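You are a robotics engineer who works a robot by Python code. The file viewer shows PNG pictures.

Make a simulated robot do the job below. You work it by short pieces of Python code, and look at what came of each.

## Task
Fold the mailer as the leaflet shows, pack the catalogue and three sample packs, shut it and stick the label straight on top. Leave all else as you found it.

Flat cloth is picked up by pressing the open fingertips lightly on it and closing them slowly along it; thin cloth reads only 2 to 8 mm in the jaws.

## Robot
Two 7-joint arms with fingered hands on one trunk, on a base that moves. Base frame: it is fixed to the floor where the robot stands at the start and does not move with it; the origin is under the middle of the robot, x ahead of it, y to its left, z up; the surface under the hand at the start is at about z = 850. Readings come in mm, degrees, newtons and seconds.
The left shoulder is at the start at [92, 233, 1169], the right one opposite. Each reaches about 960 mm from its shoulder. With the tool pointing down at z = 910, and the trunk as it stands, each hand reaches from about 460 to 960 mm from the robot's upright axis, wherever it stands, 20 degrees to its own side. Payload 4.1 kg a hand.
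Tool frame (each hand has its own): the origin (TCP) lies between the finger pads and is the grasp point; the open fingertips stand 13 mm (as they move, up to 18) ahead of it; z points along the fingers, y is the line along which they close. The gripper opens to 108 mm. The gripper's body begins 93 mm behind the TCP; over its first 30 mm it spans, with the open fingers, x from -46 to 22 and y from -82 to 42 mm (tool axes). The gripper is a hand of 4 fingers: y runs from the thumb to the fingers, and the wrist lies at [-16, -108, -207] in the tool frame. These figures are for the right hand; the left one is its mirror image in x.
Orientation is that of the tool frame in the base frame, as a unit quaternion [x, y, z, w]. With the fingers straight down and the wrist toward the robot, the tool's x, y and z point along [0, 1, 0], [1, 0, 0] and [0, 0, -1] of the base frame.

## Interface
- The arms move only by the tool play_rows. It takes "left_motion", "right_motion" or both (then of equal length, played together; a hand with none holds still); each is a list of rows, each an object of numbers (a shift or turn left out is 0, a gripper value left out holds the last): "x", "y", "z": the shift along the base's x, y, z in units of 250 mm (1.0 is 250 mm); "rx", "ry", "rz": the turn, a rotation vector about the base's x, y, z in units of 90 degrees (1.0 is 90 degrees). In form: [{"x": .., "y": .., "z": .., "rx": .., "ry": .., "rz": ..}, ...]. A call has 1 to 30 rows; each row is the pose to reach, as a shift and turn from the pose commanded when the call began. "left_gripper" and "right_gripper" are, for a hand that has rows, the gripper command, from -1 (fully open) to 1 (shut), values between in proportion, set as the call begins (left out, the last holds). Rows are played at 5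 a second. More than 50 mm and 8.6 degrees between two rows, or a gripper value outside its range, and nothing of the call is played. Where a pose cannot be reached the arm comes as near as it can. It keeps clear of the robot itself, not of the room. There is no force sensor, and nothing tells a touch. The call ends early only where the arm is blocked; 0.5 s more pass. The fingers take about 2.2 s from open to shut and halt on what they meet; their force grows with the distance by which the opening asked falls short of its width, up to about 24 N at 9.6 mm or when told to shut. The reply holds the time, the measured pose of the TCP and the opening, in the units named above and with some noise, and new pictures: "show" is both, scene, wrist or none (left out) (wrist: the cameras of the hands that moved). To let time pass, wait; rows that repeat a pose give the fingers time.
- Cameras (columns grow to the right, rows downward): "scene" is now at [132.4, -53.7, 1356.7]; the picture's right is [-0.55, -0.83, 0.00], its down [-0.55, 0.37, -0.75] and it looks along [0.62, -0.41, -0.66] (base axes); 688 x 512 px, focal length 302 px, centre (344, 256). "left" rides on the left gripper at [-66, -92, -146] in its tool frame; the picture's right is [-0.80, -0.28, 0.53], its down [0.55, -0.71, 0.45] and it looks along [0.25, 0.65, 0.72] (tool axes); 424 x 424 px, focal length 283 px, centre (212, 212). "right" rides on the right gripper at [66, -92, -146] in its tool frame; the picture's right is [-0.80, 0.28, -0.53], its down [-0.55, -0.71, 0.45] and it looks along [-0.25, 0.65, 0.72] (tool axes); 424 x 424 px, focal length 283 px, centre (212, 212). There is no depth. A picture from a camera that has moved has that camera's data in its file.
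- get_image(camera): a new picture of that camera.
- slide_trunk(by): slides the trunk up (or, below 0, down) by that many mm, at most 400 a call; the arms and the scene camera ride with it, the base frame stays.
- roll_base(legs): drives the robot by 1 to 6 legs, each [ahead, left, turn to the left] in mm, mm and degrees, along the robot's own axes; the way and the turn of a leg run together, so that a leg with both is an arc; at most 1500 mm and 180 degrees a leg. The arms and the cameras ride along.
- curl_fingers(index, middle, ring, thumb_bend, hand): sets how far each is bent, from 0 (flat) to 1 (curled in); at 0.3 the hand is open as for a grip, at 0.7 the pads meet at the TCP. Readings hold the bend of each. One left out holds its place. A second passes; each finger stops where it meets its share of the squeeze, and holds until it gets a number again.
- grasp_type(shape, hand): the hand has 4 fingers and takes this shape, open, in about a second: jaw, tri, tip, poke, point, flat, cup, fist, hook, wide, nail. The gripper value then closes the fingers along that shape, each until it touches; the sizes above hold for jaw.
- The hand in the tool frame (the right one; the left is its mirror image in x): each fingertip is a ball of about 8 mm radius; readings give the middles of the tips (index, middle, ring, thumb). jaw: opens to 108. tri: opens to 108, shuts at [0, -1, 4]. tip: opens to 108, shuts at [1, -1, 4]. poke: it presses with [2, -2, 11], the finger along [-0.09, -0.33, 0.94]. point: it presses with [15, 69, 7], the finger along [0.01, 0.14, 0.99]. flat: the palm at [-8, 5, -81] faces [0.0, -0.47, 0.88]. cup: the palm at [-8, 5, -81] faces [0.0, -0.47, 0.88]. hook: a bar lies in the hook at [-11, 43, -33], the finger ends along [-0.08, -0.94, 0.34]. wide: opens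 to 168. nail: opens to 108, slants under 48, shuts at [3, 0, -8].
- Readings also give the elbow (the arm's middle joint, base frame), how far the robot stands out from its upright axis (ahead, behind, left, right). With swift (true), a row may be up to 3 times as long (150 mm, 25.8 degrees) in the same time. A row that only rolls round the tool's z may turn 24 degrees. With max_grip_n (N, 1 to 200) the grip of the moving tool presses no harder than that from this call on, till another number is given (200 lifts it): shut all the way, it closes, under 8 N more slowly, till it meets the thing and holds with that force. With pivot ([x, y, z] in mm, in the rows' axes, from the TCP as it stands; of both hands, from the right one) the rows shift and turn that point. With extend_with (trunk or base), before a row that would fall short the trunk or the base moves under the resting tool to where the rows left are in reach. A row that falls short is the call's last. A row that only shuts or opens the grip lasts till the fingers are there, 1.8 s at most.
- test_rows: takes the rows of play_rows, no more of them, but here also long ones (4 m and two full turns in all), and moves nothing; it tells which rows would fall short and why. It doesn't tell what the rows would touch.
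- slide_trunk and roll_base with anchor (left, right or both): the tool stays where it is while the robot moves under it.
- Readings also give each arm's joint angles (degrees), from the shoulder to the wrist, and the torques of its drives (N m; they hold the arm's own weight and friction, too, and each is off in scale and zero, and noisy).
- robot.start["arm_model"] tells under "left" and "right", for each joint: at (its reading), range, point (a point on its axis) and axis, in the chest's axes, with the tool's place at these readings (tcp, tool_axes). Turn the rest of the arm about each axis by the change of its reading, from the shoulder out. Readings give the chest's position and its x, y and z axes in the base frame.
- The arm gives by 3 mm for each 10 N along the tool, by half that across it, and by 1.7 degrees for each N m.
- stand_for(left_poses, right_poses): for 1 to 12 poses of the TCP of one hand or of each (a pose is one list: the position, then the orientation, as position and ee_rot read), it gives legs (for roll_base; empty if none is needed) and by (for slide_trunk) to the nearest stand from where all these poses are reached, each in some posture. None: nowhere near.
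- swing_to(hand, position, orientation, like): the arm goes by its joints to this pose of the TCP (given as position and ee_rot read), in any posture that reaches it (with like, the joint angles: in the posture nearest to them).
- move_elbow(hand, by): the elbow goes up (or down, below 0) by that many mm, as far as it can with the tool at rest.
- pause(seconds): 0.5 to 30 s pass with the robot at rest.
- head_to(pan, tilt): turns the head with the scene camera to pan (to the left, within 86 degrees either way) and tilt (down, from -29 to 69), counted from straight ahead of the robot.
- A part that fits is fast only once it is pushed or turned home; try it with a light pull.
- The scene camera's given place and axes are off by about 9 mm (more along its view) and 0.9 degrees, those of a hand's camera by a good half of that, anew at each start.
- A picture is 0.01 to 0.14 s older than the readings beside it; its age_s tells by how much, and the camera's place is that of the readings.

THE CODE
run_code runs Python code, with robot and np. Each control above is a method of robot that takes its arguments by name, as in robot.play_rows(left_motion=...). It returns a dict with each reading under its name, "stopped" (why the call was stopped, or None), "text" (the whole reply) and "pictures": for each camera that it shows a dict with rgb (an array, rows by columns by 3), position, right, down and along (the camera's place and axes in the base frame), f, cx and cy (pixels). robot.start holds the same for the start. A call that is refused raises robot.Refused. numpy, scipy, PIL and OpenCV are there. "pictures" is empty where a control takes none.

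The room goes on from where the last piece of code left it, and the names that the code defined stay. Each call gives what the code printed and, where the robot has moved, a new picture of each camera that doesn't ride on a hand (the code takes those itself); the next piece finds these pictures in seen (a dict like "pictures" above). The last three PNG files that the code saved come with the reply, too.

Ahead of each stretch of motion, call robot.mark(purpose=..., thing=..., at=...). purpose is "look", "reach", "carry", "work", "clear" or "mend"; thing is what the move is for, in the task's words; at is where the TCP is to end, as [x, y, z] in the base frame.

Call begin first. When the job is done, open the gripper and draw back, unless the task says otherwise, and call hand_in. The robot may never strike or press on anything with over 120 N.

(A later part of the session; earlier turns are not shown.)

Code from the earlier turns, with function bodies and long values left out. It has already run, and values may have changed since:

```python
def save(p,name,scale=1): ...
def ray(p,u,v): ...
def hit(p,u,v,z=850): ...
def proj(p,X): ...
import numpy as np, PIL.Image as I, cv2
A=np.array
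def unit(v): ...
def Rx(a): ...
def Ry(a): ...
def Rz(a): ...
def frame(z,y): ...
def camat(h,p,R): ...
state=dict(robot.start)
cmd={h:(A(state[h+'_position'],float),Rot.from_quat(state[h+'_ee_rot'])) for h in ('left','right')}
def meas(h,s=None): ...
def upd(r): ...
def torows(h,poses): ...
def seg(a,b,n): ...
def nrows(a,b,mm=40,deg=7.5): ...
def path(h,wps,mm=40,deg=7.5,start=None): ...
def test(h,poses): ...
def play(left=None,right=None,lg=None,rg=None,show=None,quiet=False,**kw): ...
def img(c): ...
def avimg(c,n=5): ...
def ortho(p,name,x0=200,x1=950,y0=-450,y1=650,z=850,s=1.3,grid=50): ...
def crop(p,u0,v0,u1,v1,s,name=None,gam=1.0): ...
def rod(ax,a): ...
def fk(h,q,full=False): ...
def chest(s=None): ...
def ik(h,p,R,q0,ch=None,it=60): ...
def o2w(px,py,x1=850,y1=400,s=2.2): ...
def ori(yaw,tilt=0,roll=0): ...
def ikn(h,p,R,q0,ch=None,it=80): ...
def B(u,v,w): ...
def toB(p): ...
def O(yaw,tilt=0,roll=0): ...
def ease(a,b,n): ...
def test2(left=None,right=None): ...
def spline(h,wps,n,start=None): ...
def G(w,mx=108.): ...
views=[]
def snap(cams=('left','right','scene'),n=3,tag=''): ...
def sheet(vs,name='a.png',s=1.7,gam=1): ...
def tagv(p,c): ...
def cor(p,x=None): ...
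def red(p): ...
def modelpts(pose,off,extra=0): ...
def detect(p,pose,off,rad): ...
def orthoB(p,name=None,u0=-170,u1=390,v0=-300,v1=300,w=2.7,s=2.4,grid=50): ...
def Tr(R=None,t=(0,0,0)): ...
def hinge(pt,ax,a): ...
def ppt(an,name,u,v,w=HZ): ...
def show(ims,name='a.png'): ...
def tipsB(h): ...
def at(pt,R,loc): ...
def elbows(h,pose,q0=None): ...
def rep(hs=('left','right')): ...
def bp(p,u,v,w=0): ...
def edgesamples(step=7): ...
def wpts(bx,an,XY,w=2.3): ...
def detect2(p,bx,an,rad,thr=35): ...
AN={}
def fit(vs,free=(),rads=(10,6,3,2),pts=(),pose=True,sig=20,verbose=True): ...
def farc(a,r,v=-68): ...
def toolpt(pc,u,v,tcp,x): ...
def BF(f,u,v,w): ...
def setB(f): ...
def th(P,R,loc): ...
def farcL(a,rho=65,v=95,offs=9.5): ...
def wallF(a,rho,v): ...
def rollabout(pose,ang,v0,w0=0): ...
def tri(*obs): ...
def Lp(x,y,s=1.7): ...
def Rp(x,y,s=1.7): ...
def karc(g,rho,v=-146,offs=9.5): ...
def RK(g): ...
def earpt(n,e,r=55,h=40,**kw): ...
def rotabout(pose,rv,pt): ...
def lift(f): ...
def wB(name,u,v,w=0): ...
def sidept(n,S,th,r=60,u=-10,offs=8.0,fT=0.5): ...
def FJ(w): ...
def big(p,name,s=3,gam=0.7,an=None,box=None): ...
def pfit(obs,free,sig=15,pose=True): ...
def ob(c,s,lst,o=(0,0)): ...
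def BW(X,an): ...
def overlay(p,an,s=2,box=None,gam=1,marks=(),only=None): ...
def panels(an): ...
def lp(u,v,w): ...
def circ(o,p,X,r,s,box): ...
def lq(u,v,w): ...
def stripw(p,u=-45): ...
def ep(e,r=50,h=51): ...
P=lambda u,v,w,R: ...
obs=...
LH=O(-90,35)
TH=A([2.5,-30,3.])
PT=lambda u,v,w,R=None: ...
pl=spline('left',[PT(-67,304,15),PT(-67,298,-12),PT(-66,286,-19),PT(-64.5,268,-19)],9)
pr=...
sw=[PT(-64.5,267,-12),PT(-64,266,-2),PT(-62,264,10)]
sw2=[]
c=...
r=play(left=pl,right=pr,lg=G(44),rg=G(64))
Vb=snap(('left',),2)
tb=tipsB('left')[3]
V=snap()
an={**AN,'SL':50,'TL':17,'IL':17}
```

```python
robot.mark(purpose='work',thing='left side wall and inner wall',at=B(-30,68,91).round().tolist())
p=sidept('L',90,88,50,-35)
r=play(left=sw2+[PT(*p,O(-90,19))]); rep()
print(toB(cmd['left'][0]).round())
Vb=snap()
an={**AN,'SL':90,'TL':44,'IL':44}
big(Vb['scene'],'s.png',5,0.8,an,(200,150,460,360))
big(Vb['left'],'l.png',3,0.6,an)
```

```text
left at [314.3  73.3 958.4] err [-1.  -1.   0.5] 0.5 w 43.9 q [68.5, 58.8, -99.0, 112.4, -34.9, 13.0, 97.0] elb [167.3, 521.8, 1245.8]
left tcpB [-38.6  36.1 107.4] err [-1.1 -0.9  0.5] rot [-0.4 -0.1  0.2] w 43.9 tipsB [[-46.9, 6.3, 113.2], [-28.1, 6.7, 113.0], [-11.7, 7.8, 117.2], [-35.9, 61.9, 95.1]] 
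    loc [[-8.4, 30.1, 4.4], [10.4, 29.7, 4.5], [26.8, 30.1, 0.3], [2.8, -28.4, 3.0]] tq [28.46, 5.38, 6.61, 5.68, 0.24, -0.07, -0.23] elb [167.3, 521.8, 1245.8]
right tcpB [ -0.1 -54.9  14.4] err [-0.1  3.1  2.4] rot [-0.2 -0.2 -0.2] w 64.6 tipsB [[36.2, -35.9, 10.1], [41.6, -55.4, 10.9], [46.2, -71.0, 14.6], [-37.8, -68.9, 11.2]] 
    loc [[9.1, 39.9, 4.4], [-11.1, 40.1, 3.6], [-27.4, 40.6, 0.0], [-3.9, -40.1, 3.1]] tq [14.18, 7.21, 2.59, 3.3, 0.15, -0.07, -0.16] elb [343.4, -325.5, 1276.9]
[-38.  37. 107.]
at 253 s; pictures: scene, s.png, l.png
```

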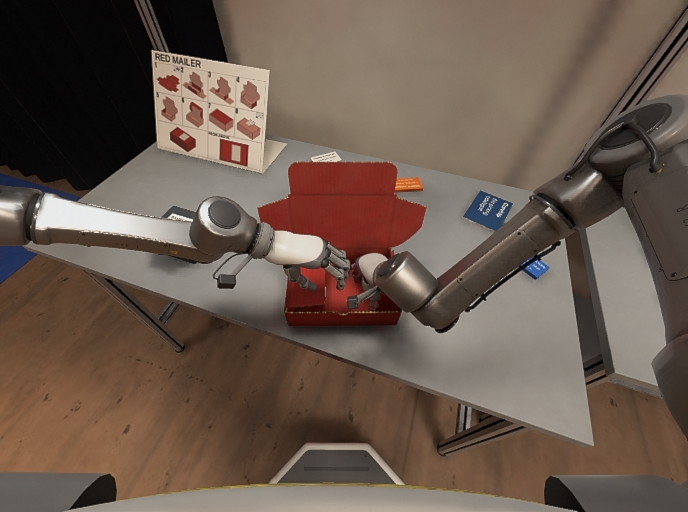

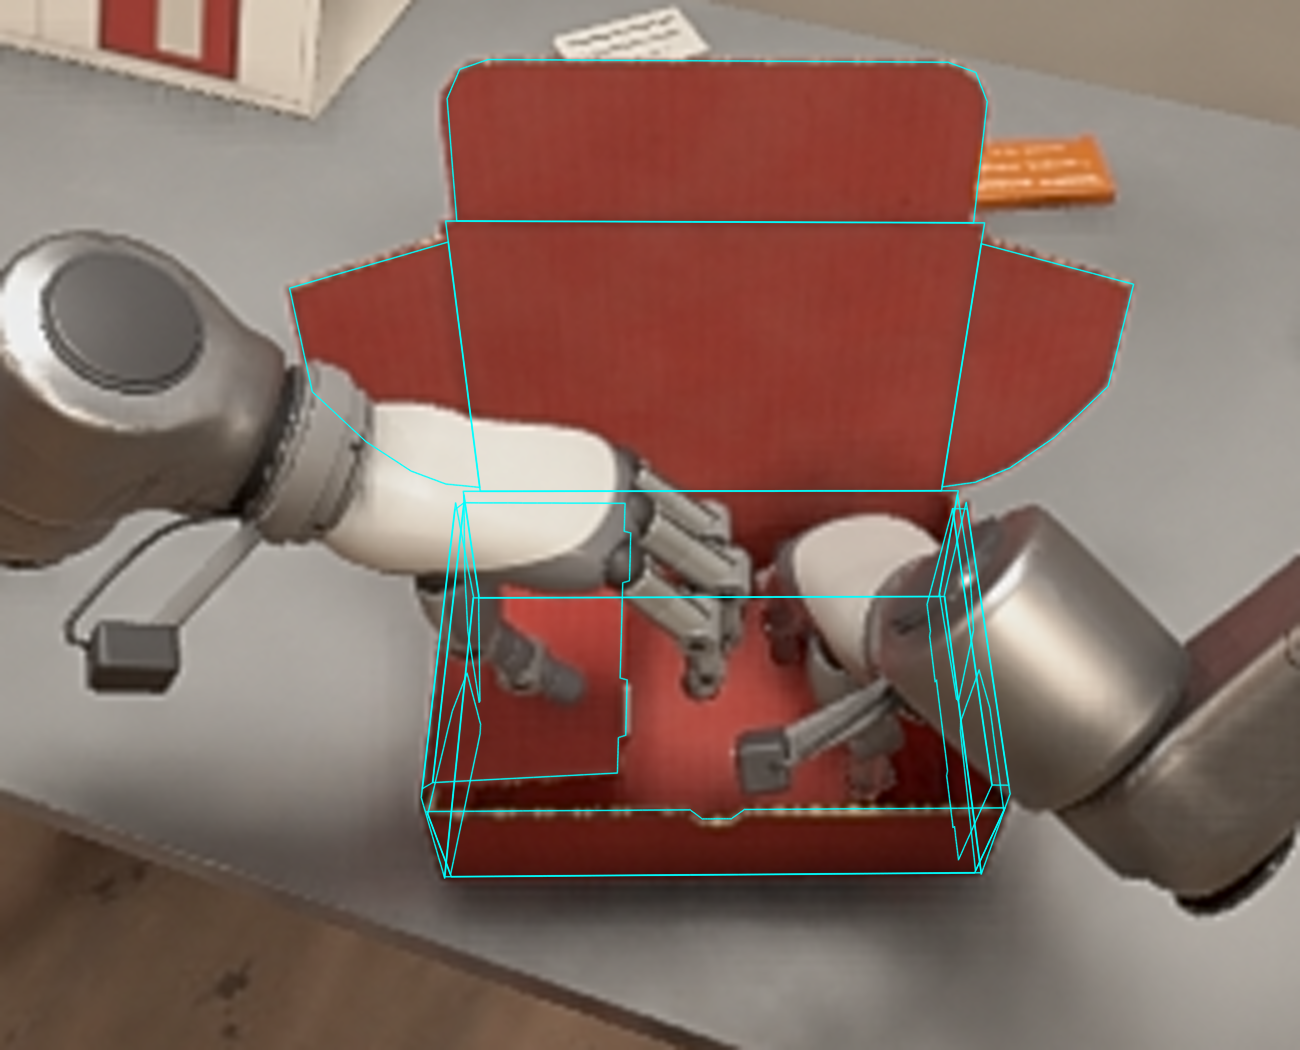

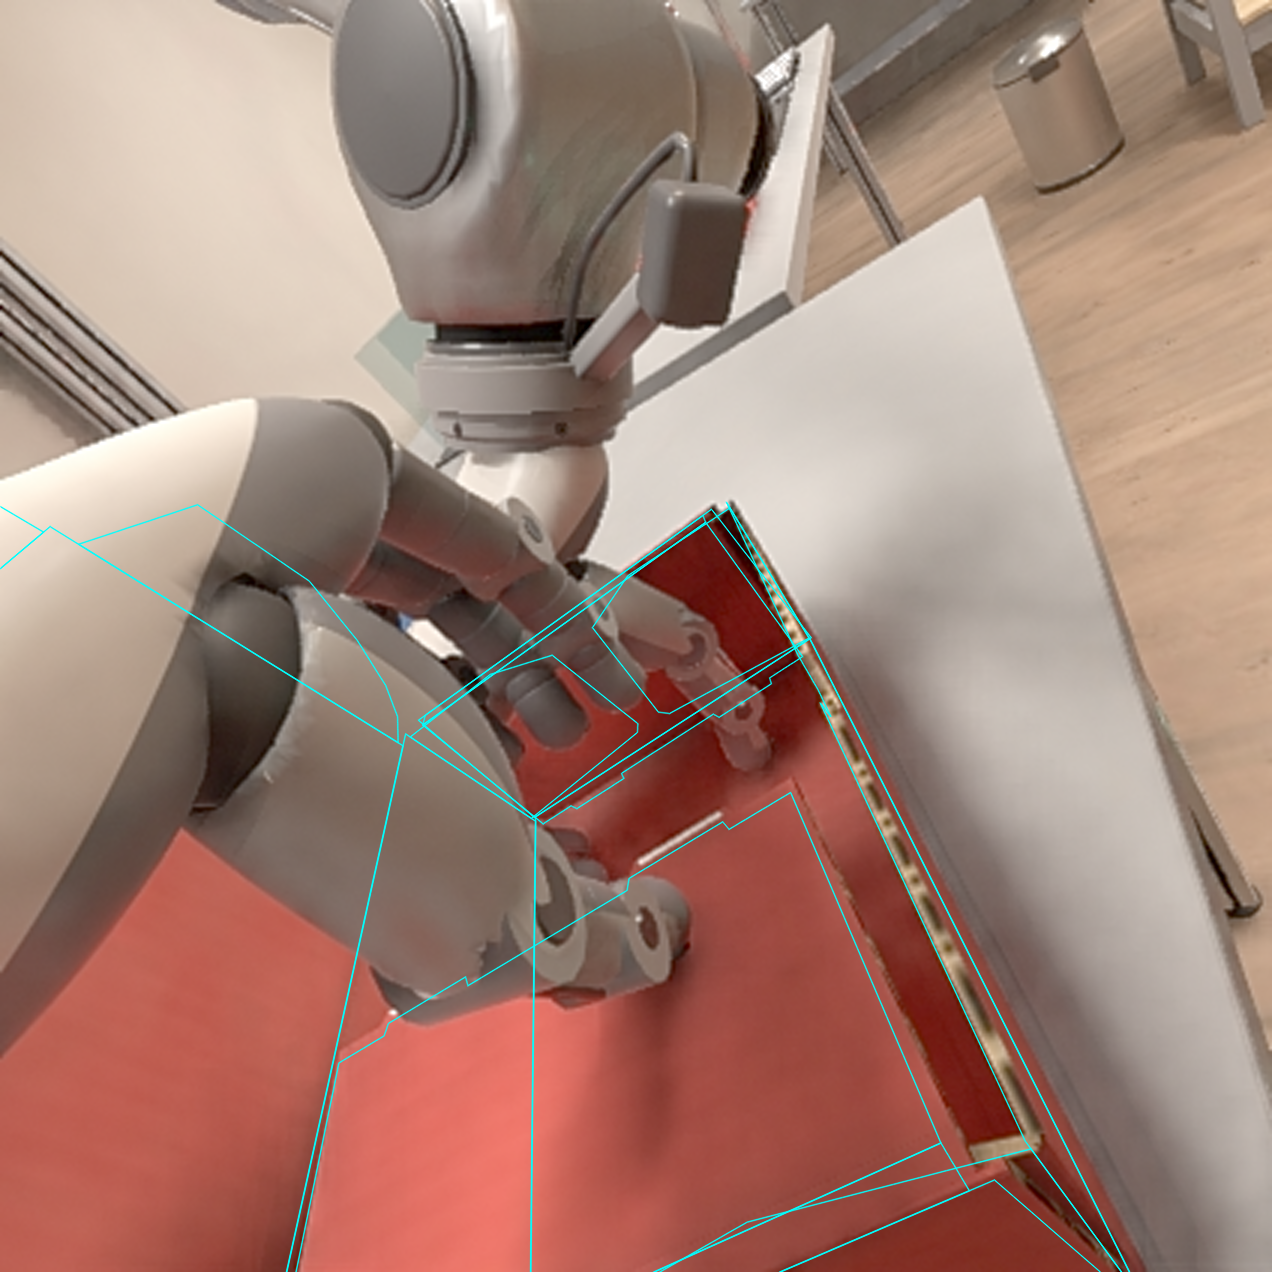

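```python
robot.mark(purpose='work',thing='left inner wall',at=B(-8,107,44).round().tolist())
T_=lambda u,v,w,t:(B(u,v,w),O(-90,t))
play(left=[T_(*a) for a in ((-35,42,103,14),(-30,49,98,8),(-24,56,94,2),(-18,62,92,-4),(-13,66,91,-8),(-10,67,91,-10))],lg=G(2),quiet=True); print(tipsB('left').round())
play(left=[T_(*a) for a in ((-8,76,92,-10),(-8,85,94,-10),(-8,93,95,-10),(-8,98,95,-10),(-8,100,94,-9),(-8,102,88,-6),(-8,104,78,-3),(-8,106,68,0))],lg=G(56),quiet=True); print(tipsB('left').round())
play(left=[T_(*a) for a in ((-8,106,60,0),(-8,106,52,0),(-8,106,46,0),(-8,106,44,0))],lg=G(36)); rep()
V=snap()
an={**AN,'SL':90,'TL':70,'IL':82}
big(V['scene'],'s.png',5,0.8,None,(200,150,460,360))
big(V['left'],'l.png',3,0.6,an)
big(V['right'],'r.png',3,0.6,None)
```

```text
[[-19.  62.  85.]
 [ -1.  60.  85.]
 [ 16.  60.  90.]
 [-11.  78.  90.]]
[[-17.  71.  65.]
 [  1.  70.  65.]
 [ 19.  71.  70.]
 [ -5. 143.  65.]]
left at [333.6 145.8 894.6] err [-1.5 -0.9 -0.4] 0.2 w 42.0 q [84.5, 54.5, -121.2, 105.4, -36.6, 13.3, 103.0] elb [210.8, 485.2, 1311.5]
left tcpB [ -9.6 105.3  43.6] err [-1.6 -0.7 -0.4] rot [-0.1 -0.1 -0. ] w 42.0 tipsB [[-18.3, 78.5, 39.5], [1.4, 74.2, 40.2], [17.3, 80.3, 44.0], [-7.3, 130.2, 41.0]] 
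    loc [[-8.7, 26.8, 4.1], [11.0, 31.1, 3.5], [26.9, 25.0, -0.3], [2.3, -24.9, 2.6]] tq [32.23, 5.11, 5.87, 4.31, 0.2, -0.19, -0.33] elb [210.8, 485.2, 1311.5]
right tcpB [  0.4 -54.8  14.4] err [0.4 3.2 2.4] rot [-0.1 -0.7 -0.2] w 63.3 tipsB [[36.7, -35.8, 10.4], [42.0, -54.1, 10.9], [46.7, -70.9, 15.0], [-37.5, -68.8, 11.1]] 
    loc [[9.1, 39.9, 4.4], [-9.9, 40.3, 4.0], [-27.4, 40.6, 0.0], [-3.8, -40.3, 2.9]] tq [14.14, 6.65, 2.16, 3.6, 0.34, 0.08, -0.07] elb [343.1, -328.0, 1279.2]
at 259 s; pictures: scene, s.png, l.png, r.png
```

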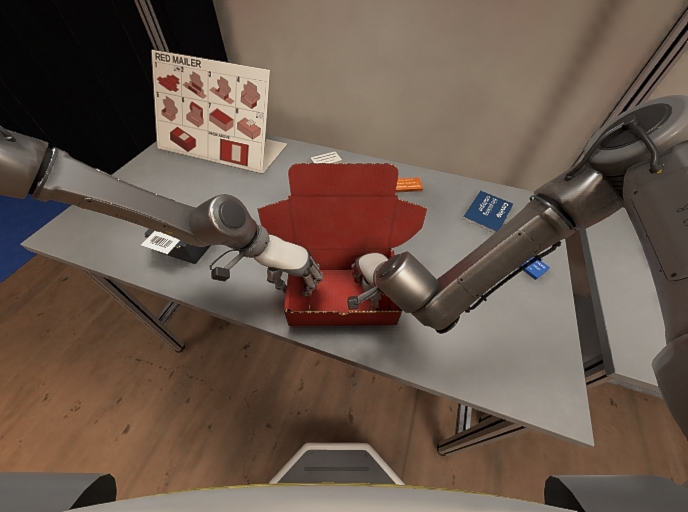

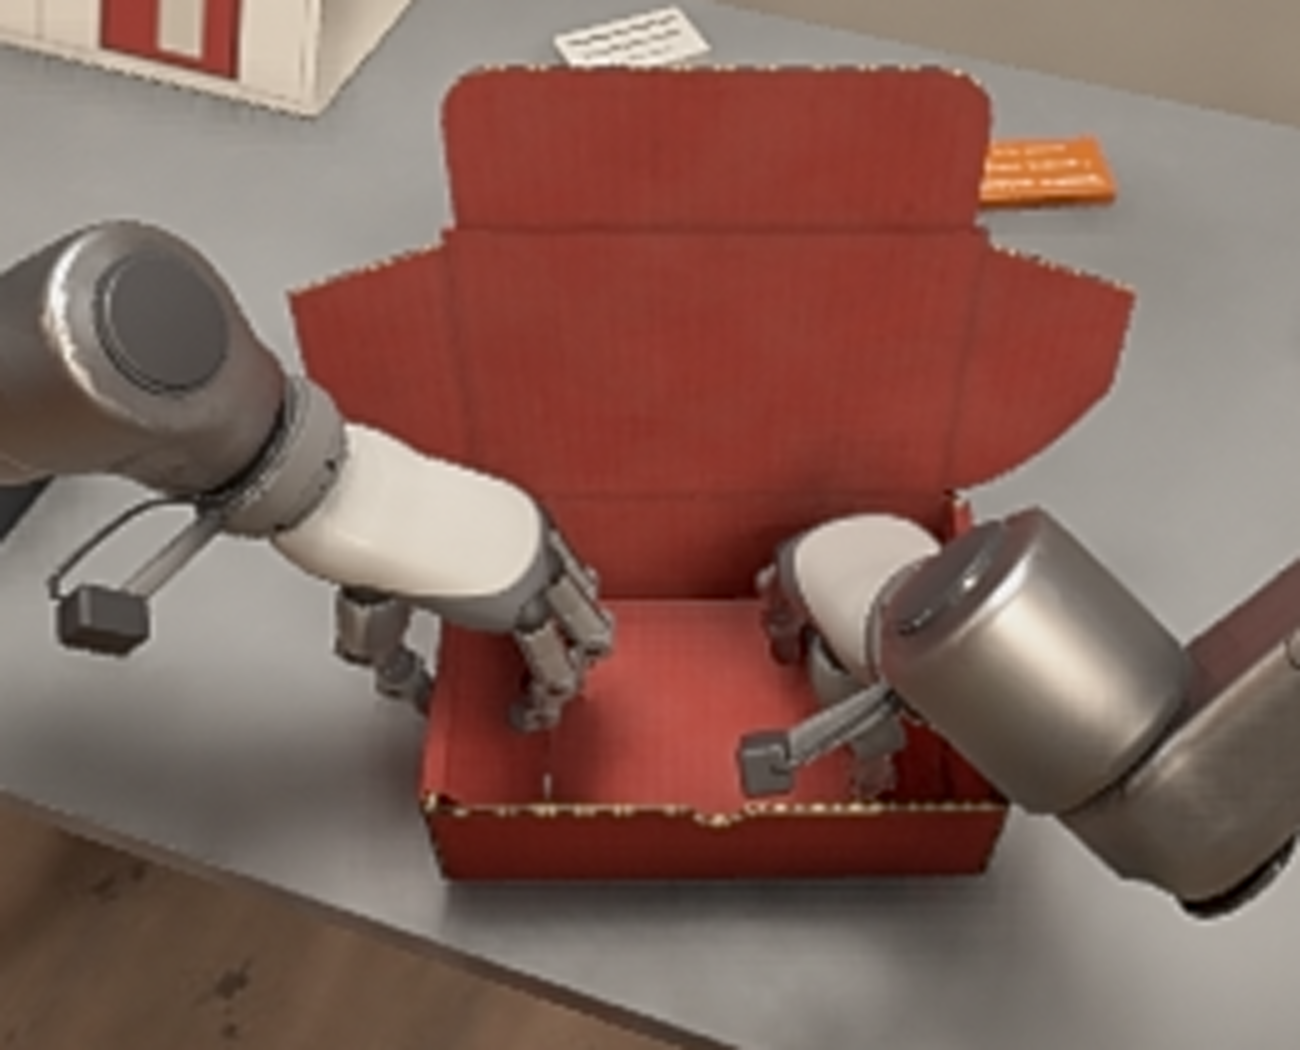

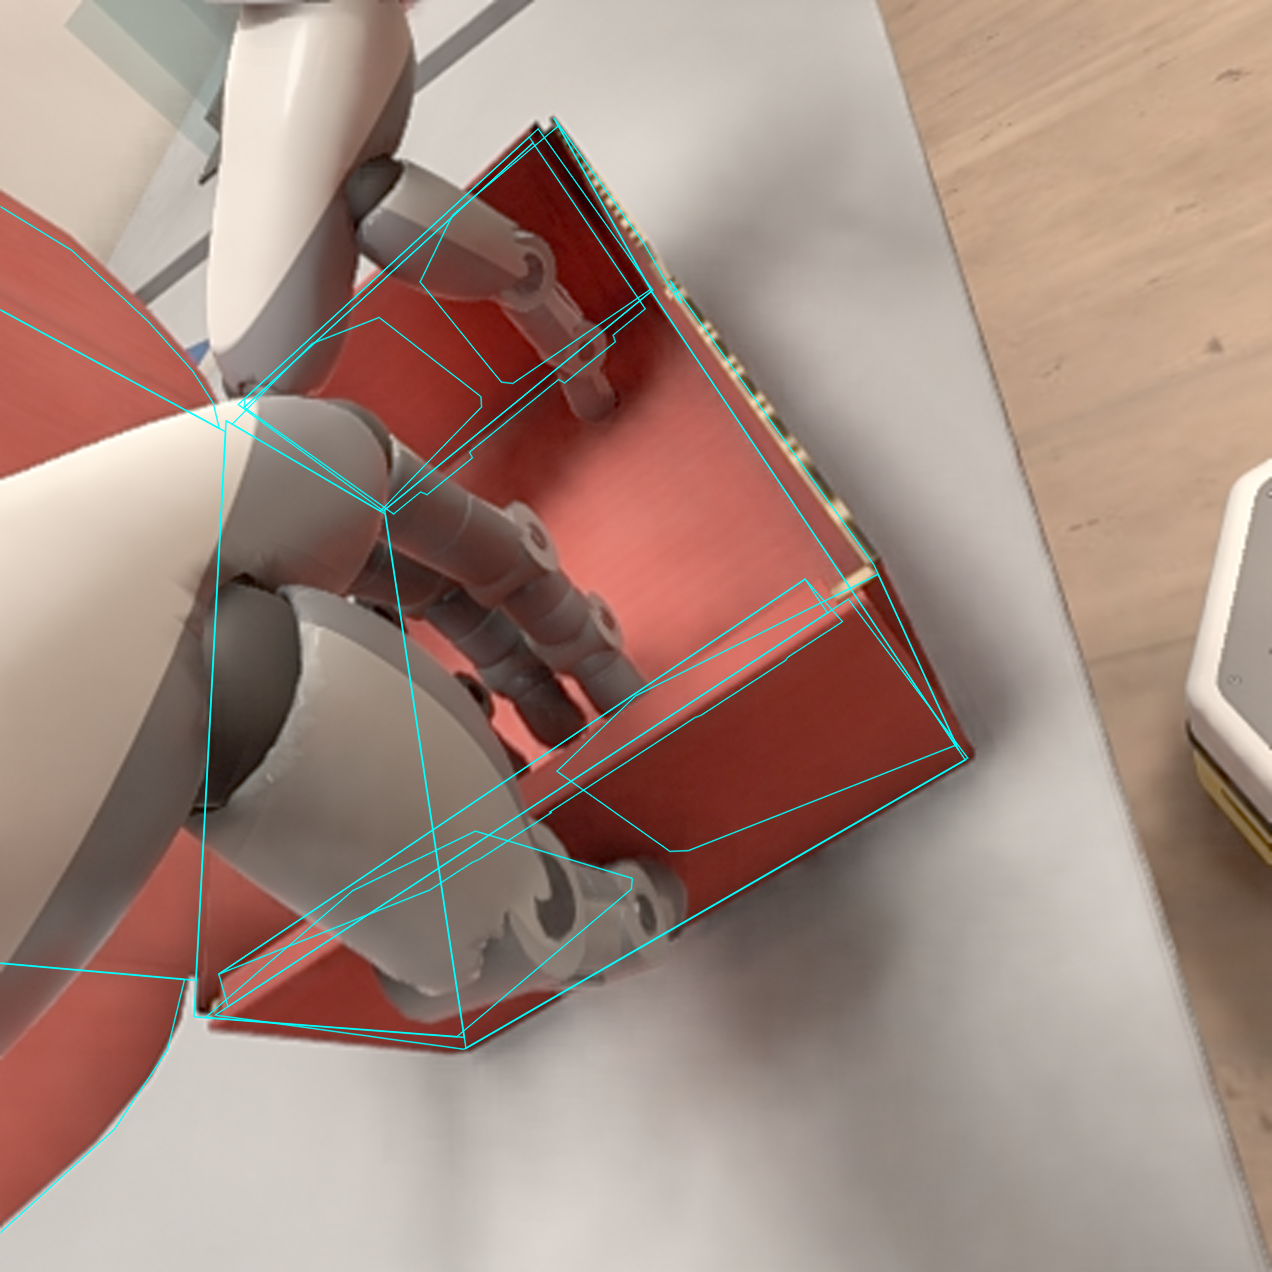

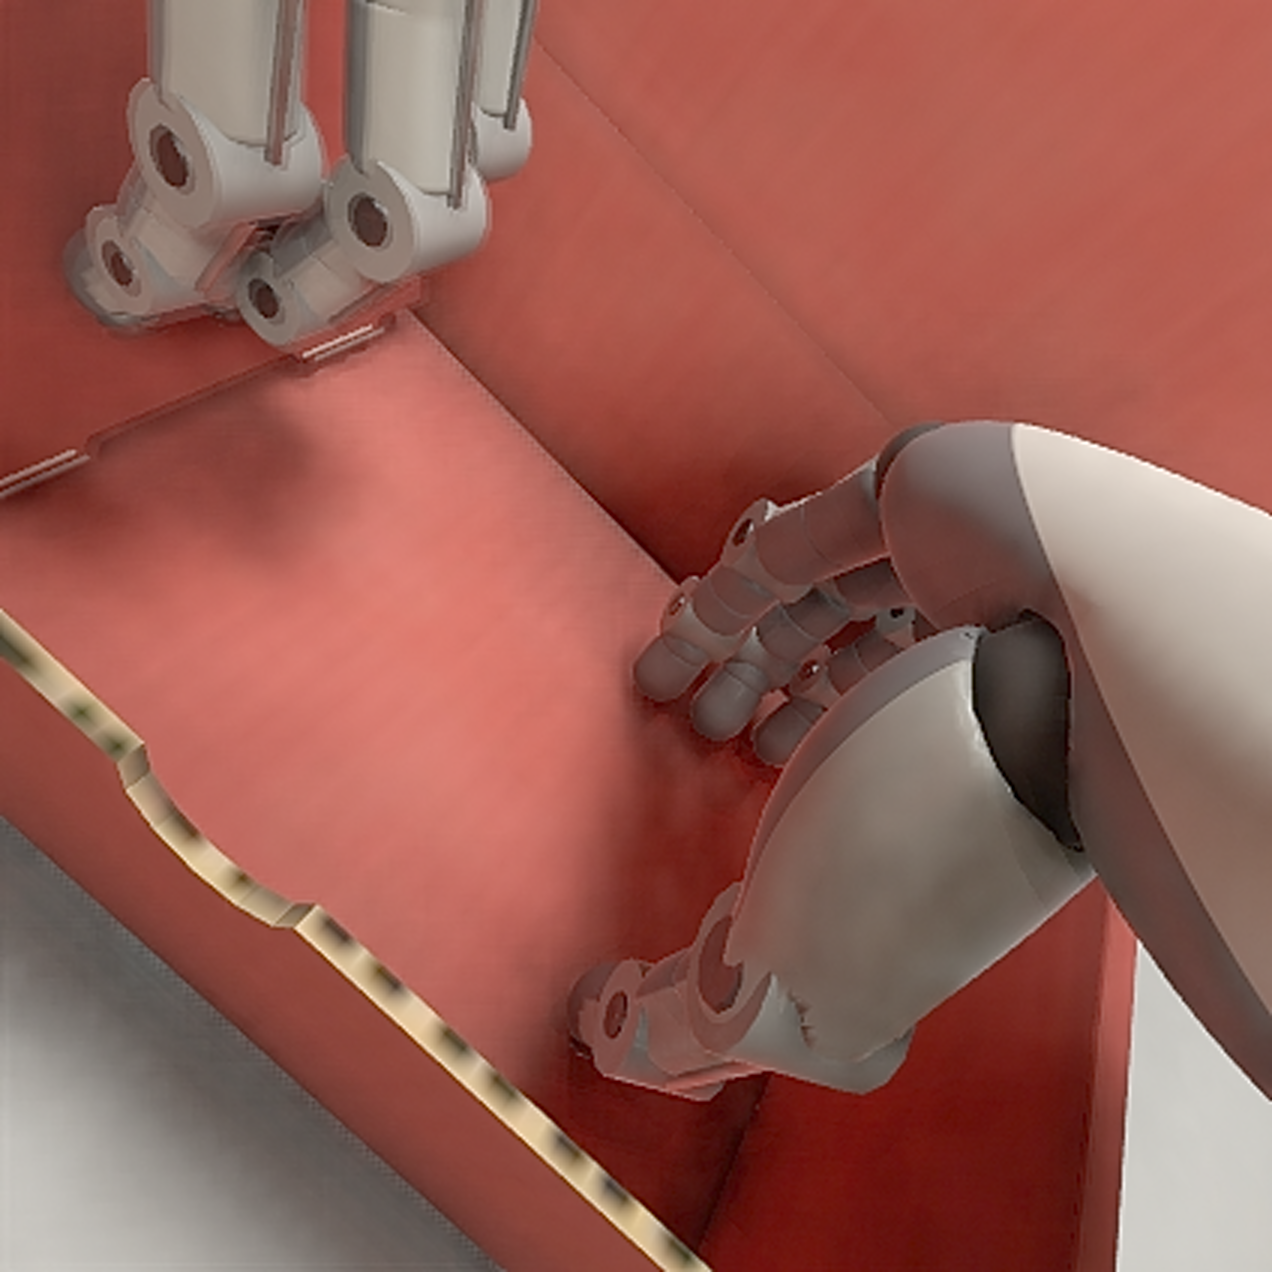

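```python
robot.mark(purpose='work',thing='left inner wall, tabs into the slots',at=B(-8,117,35).round().tolist())
play(left=[T_(*a) for a in ((-8,107,37,0),(-8,108,30,0),(-8,108,28,0))],quiet=True); print(tipsB('left').round())
play(left=[T_(*a) for a in ((-8,110,29,1),(-8,113,31,3),(-8,115.5,33,5),(-8,117,34,6),(-8,117,35,6),(-8,117,35,6),(-8,117,35,6))],lg=1,max_grip_n=200); rep()
V=snap()
show([overlay(V['left'],None,4,(160,130,360,330),gam=0.6),overlay(V['right'],None,4,(0,0,200,200),gam=0.6)],'a.png')
```

```text
[[-17.  85.  23.]
 [  1.  78.  24.]
 [ 19.  82.  28.]
 [ -7. 131.  25.]]
left at [332.7 158.1 883.9] err [-0.9  0.5 -2.1] 0.3 w 12.6 q [74.0, 58.8, -111.9, 103.8, -34.6, 16.9, 94.1] elb [175.9, 520.8, 1266.4]
left tcpB [ -8.8 117.6  32.9] err [-0.8  0.6 -2.1] rot [0.2 0.3 0.1] w 12.6 tipsB [[-16.7, 105.8, 31.1], [1.5, 105.7, 32.0], [17.4, 104.4, 34.7], [-8.7, 126.5, 30.9]] 
    loc [[-7.9, 11.6, 3.0], [10.3, 11.8, 2.1], [26.2, 13.4, -0.6], [0.1, -9.0, 1.1]] tq [34.59, 4.51, 9.95, 6.31, 0.86, 0.02, -0.11] elb [175.9, 520.8, 1266.4]
right tcpB [  1.3 -53.8  15.6] err [1.3 4.2 3.6] rot [ 0.1 -0.4 -0.1] w 64.9 tipsB [[37.3, -36.6, 12.6], [41.7, -53.1, 11.9], [47.6, -69.9, 15.9], [-36.2, -68.4, 12.2]] 
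    loc [[7.4, 39.2, 3.3], [-9.7, 39.2, 4.0], [-27.4, 40.6, 0.0], [-4.4, -40.0, 3.1]] tq [13.38, 4.37, 2.31, 3.01, 0.64, 0.49, -0.1] elb [345.0, -330.4, 1277.0]
at 262 s; pictures: scene, a.png
```

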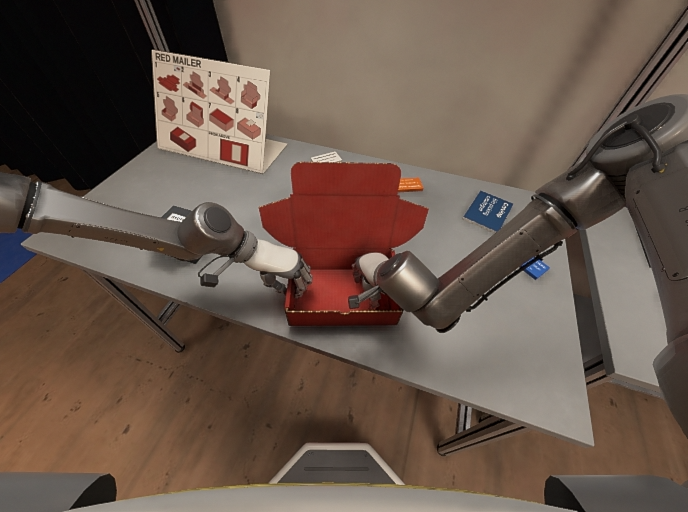

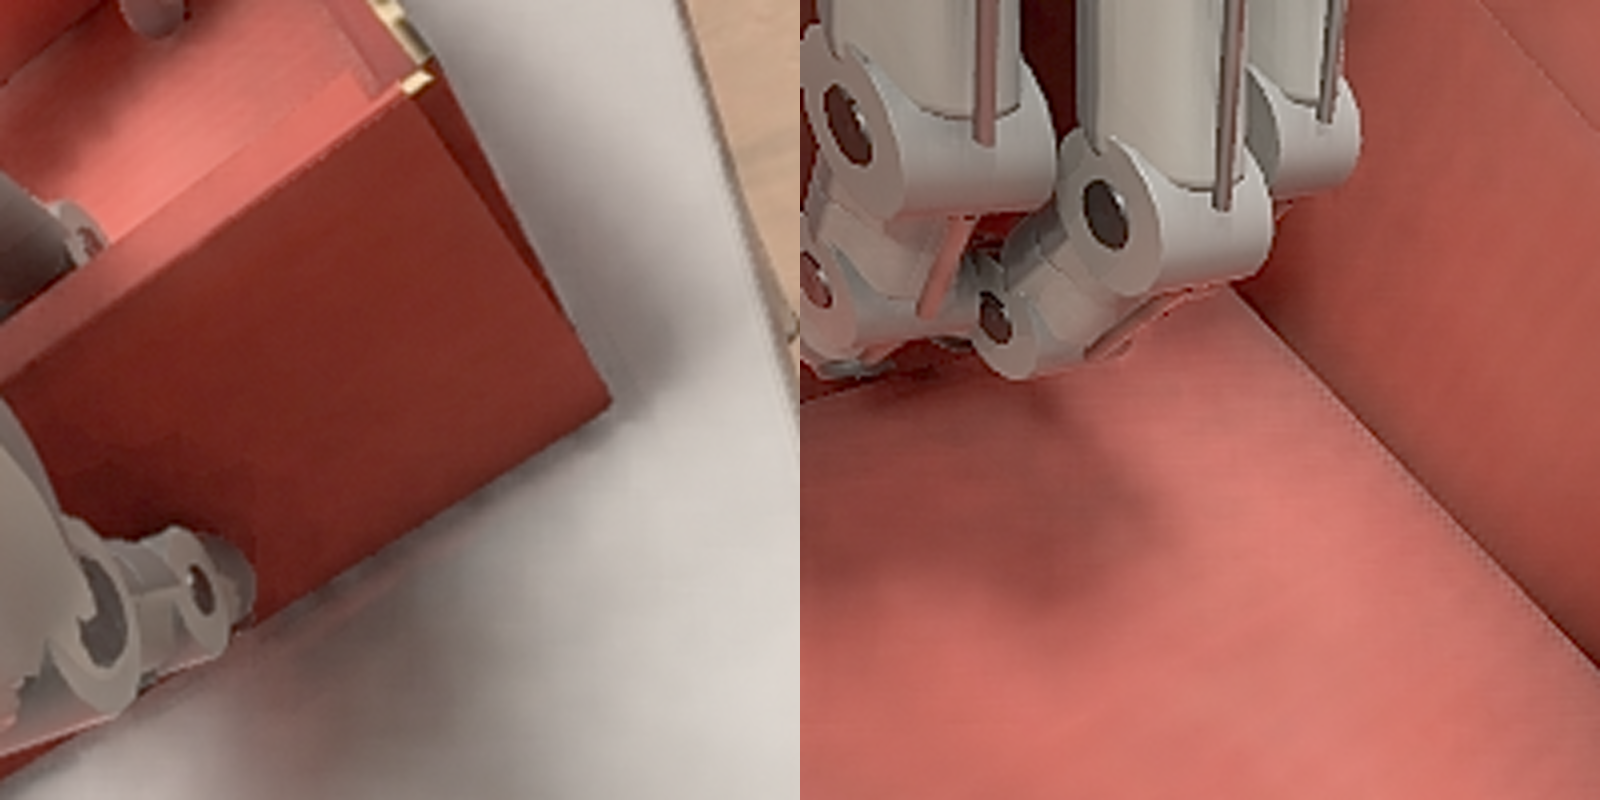

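```python
play(left=[T_(*a) for a in ((-8,117,31,4),(-8,117,28,1),(-8,117,25,-2),(-8,117,23,-4))],quiet=True)
play(left=[T_(-8,117,22,-4)]*3,lg=1,max_grip_n=6); rep()
V=snap()
show([overlay(V['left'],None,4,(160,130,360,330),gam=0.6),overlay(V['scene'],None,12,(270,262,335,329),gam=0.65)],'a.png')
def stripw(p,u=-45,s_=1):
    c=cor(p)
    a=proj(c,B(u-18,120.4*s_,77.8)); b=proj(c,B(u+18,120.4*s_,77.8)); d=(b-a)/np.linalg.norm(b-a); n=A([d[1],-d[0]])*(-s_)
    t=np.arange(-12,25,0.25); s=np.linspace(0,1,20)
    P=a+(b-a)*s[:,None,None]+n*t[None,:,None]
    im=cv2.remap(np.asarray(p['rgb'],np.float32),(P[...,0]-0.5).astype('f4'),(P[...,1]-0.5).astype('f4'),cv2.INTER_CUBIC)
    exp={T:round(float((proj(c,B(u,s_*(120.4-7*np.sin(np.radians(T))+np.cos(np.radians(T))),77.8+7*np.cos(np.radians(T))+np.sin(np.radians(T))))-proj(c,B(u,121.4*s_,77.8)))@n),1) for T in (45,60,70,80,90)}
    return cv2.resize(np.clip(im*1.3,0,255).astype('uint8'),None,fx=5,fy=10,interpolation=cv2.INTER_LINEAR),exp
i2,e2=stripw(V['left'],-50,1); print(e2); I.fromarray(i2).save('b.png')
```

```text
left at [333.5 155.9 874.1] err [-0.1 -1.7  1.1] 0.4 w 12.7 q [86.9, 51.5, -126.0, 103.8, -37.3, 11.9, 105.4] elb [223.6, 469.2, 1321.4]
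left tcpB [ -8.3 115.3  23.1] err [-0.3 -1.7  1.1] rot [-0.2 -0.   0.3] w 12.7 tipsB [[-16.9, 105.9, 19.7], [1.8, 102.0, 19.3], [18.4, 102.4, 21.7], [-9.2, 127.4, 22.0]] 
    loc [[-8.6, 9.6, 2.8], [10.1, 13.6, 2.9], [26.7, 13.2, 0.5], [-0.8, -12.0, 1.9]] tq [29.95, 2.99, 4.64, 4.21, 0.07, -0.4, -0.33] elb [223.6, 469.2, 1321.4]
right tcpB [  1.2 -54.1  15.1] err [1.2 3.9 3.1] rot [-0.1 -0.2 -0.2] w 64.6 tipsB [[36.9, -35.0, 11.8], [42.3, -54.3, 11.8], [47.4, -70.3, 15.3], [-36.5, -67.8, 12.5]] 
    loc [[9.4, 39.4, 3.4], [-10.6, 39.7, 3.5], [-27.4, 40.6, 0.0], [-3.6, -39.9, 2.5]] tq [13.66, 6.6, 2.36, 3.62, 0.2, 0.01, -0.1] elb [343.6, -327.9, 1280.5]
{45: 16.4, 60: 16.6, 70: 16.2, 80: 15.3, 90: 14.1}
at 265 s; pictures: scene, a.png, b.png
```

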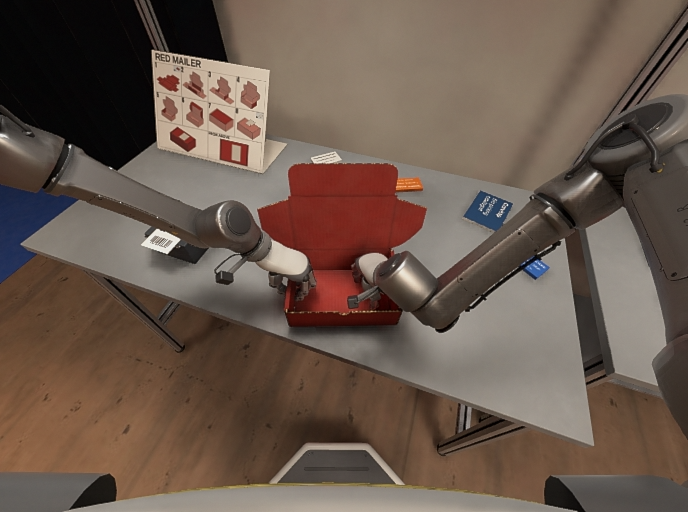

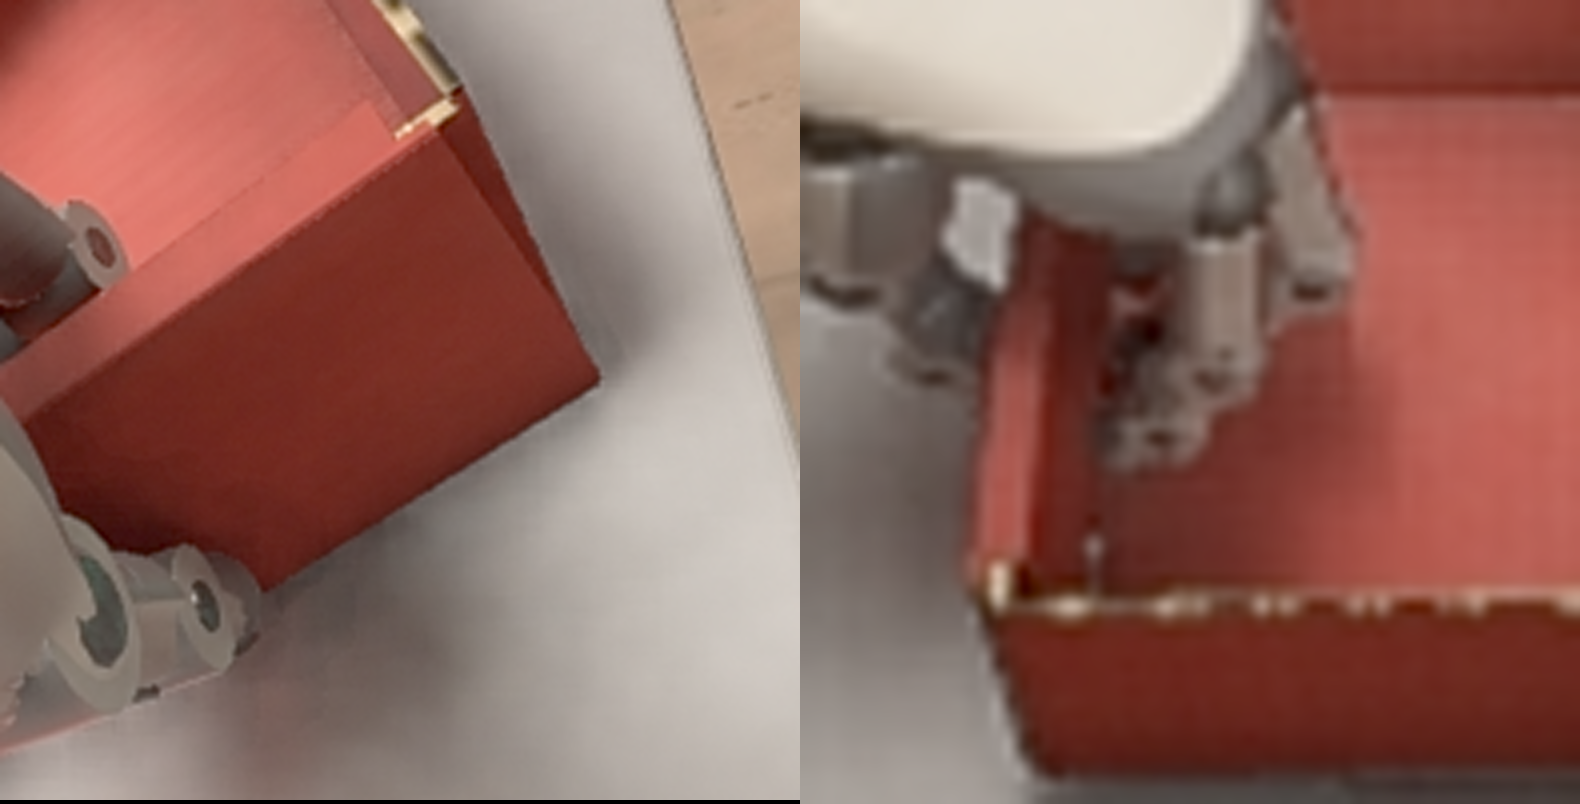

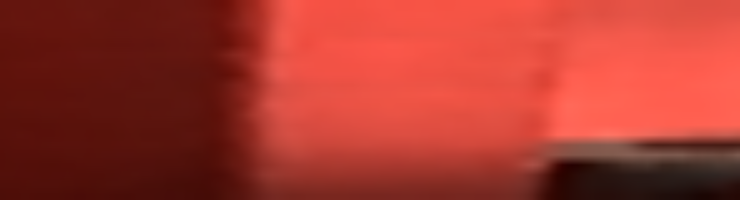

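```python
for i,p in enumerate(views):
    if p['cam']=='scene' and i>205: print(i,end=' ')
print(len(views))
sv=[p for p in views if p['cam']=='scene']
def seeall(p): 
    return p
cand=[i for i,p in enumerate(views) if p['cam']=='scene']
s239=views[cand[-7]]
big(s239,'a.png',5,0.8,None,(295,140,565,295))
print([ (i,A(views[i]['position']).round().tolist()) for i in cand[:6]], A(robot.start['pictures']['scene']['position']))
big(robot.start['pictures']['scene'],'b.png',2,0.8)
```

```text
208 211 214 217 220 223 226 229 232 233 236 240 243 246 249 252 253
[(2, [-8.0, 9.0, 1463.0]), (5, [-7.0, 9.0, 1463.0]), (8, [-7.0, 9.0, 1464.0]), (15, [-7.0, 9.0, 1464.0]), (18, [-8.0, 9.0, 1464.0]), (23, [-8.0, 8.0, 1464.0])] [ 132.4  -53.7 1356.7]
at 265 s; pictures: a.png, b.png
```

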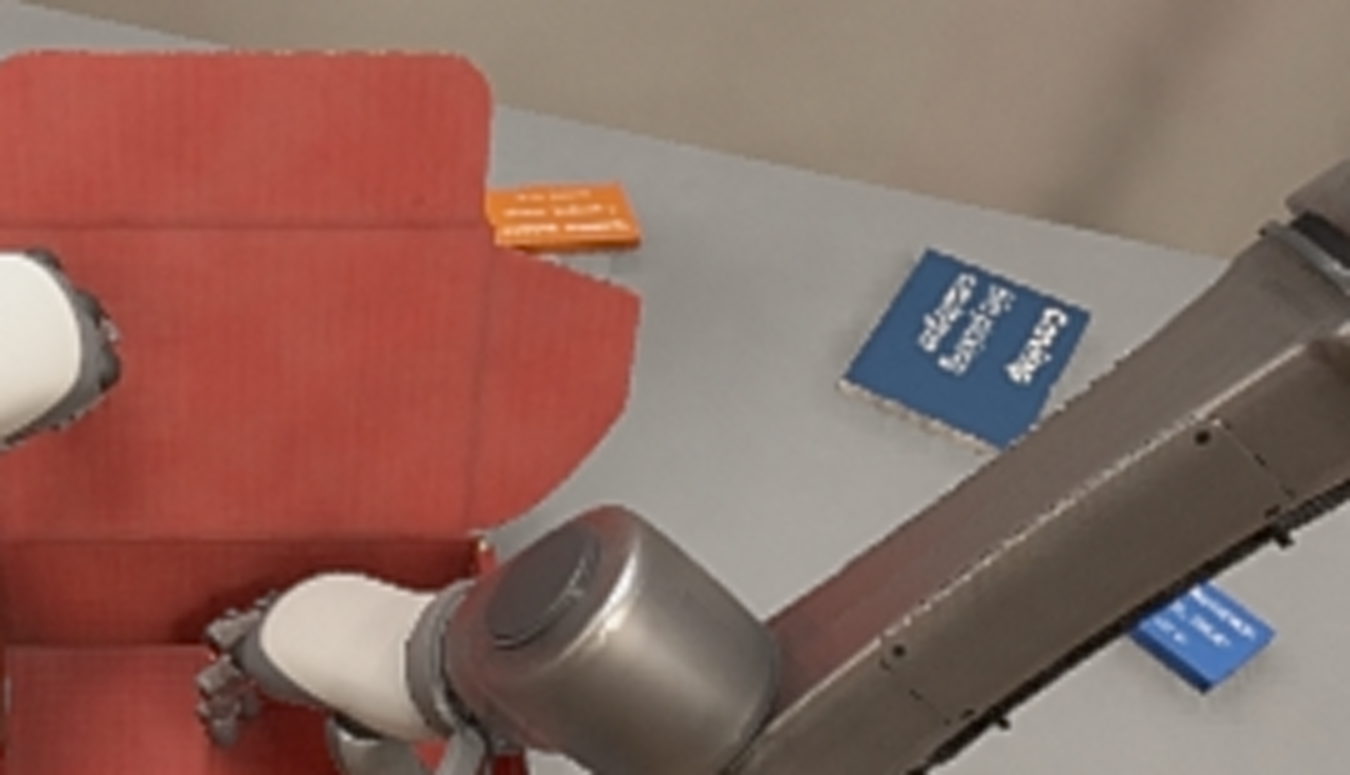

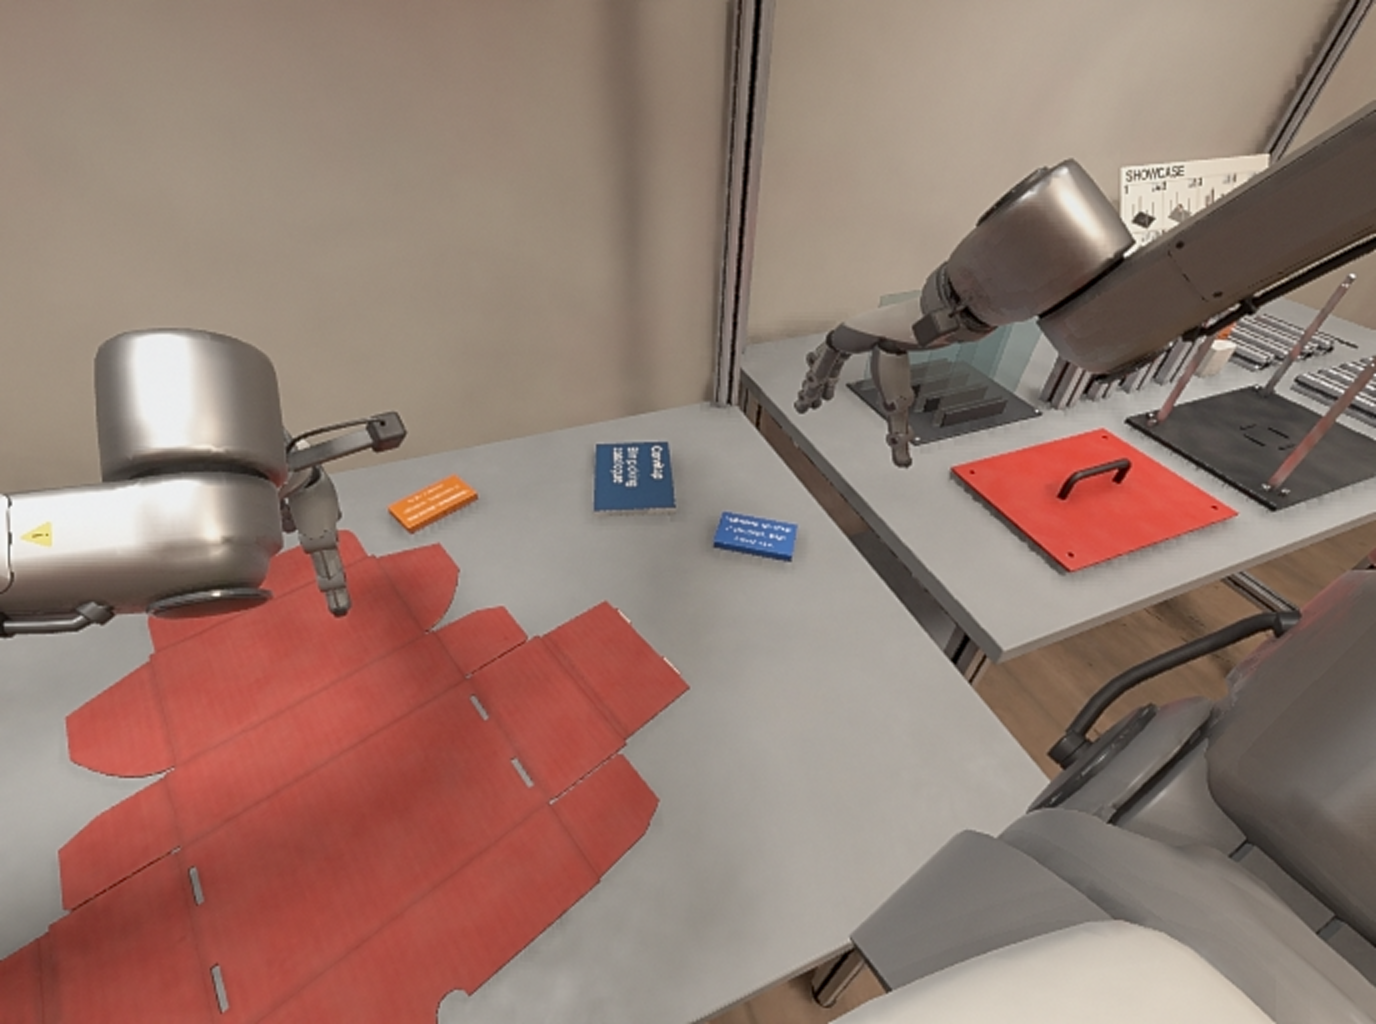

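```python
S0=dict(robot.start['pictures']['scene']); S0['cam']='scene'
items={'cat':(680,-335),'blue':(495,-415),'orange':(770,-105),'white':(865,170)}
def iort(p,c,z=866,h=100,s=2.2): return ortho(cor(p),None,c[0]-h,c[0]+h,c[1]-h,c[1]+h,z,s,50)
lv=[i for i,p in enumerate(views) if p['cam']=='left' and 205<i<225]; print(lv)
rows=[]
for p in (S0,views[2],views[211]):
    rows.append(np.hstack([iort(p,c) for c in items.values()]))
I.fromarray(np.vstack(rows)).save('a.png')
```

```text
[206, 209, 212, 215, 218, 221, 224]
at 265 s; pictures: a.png
```

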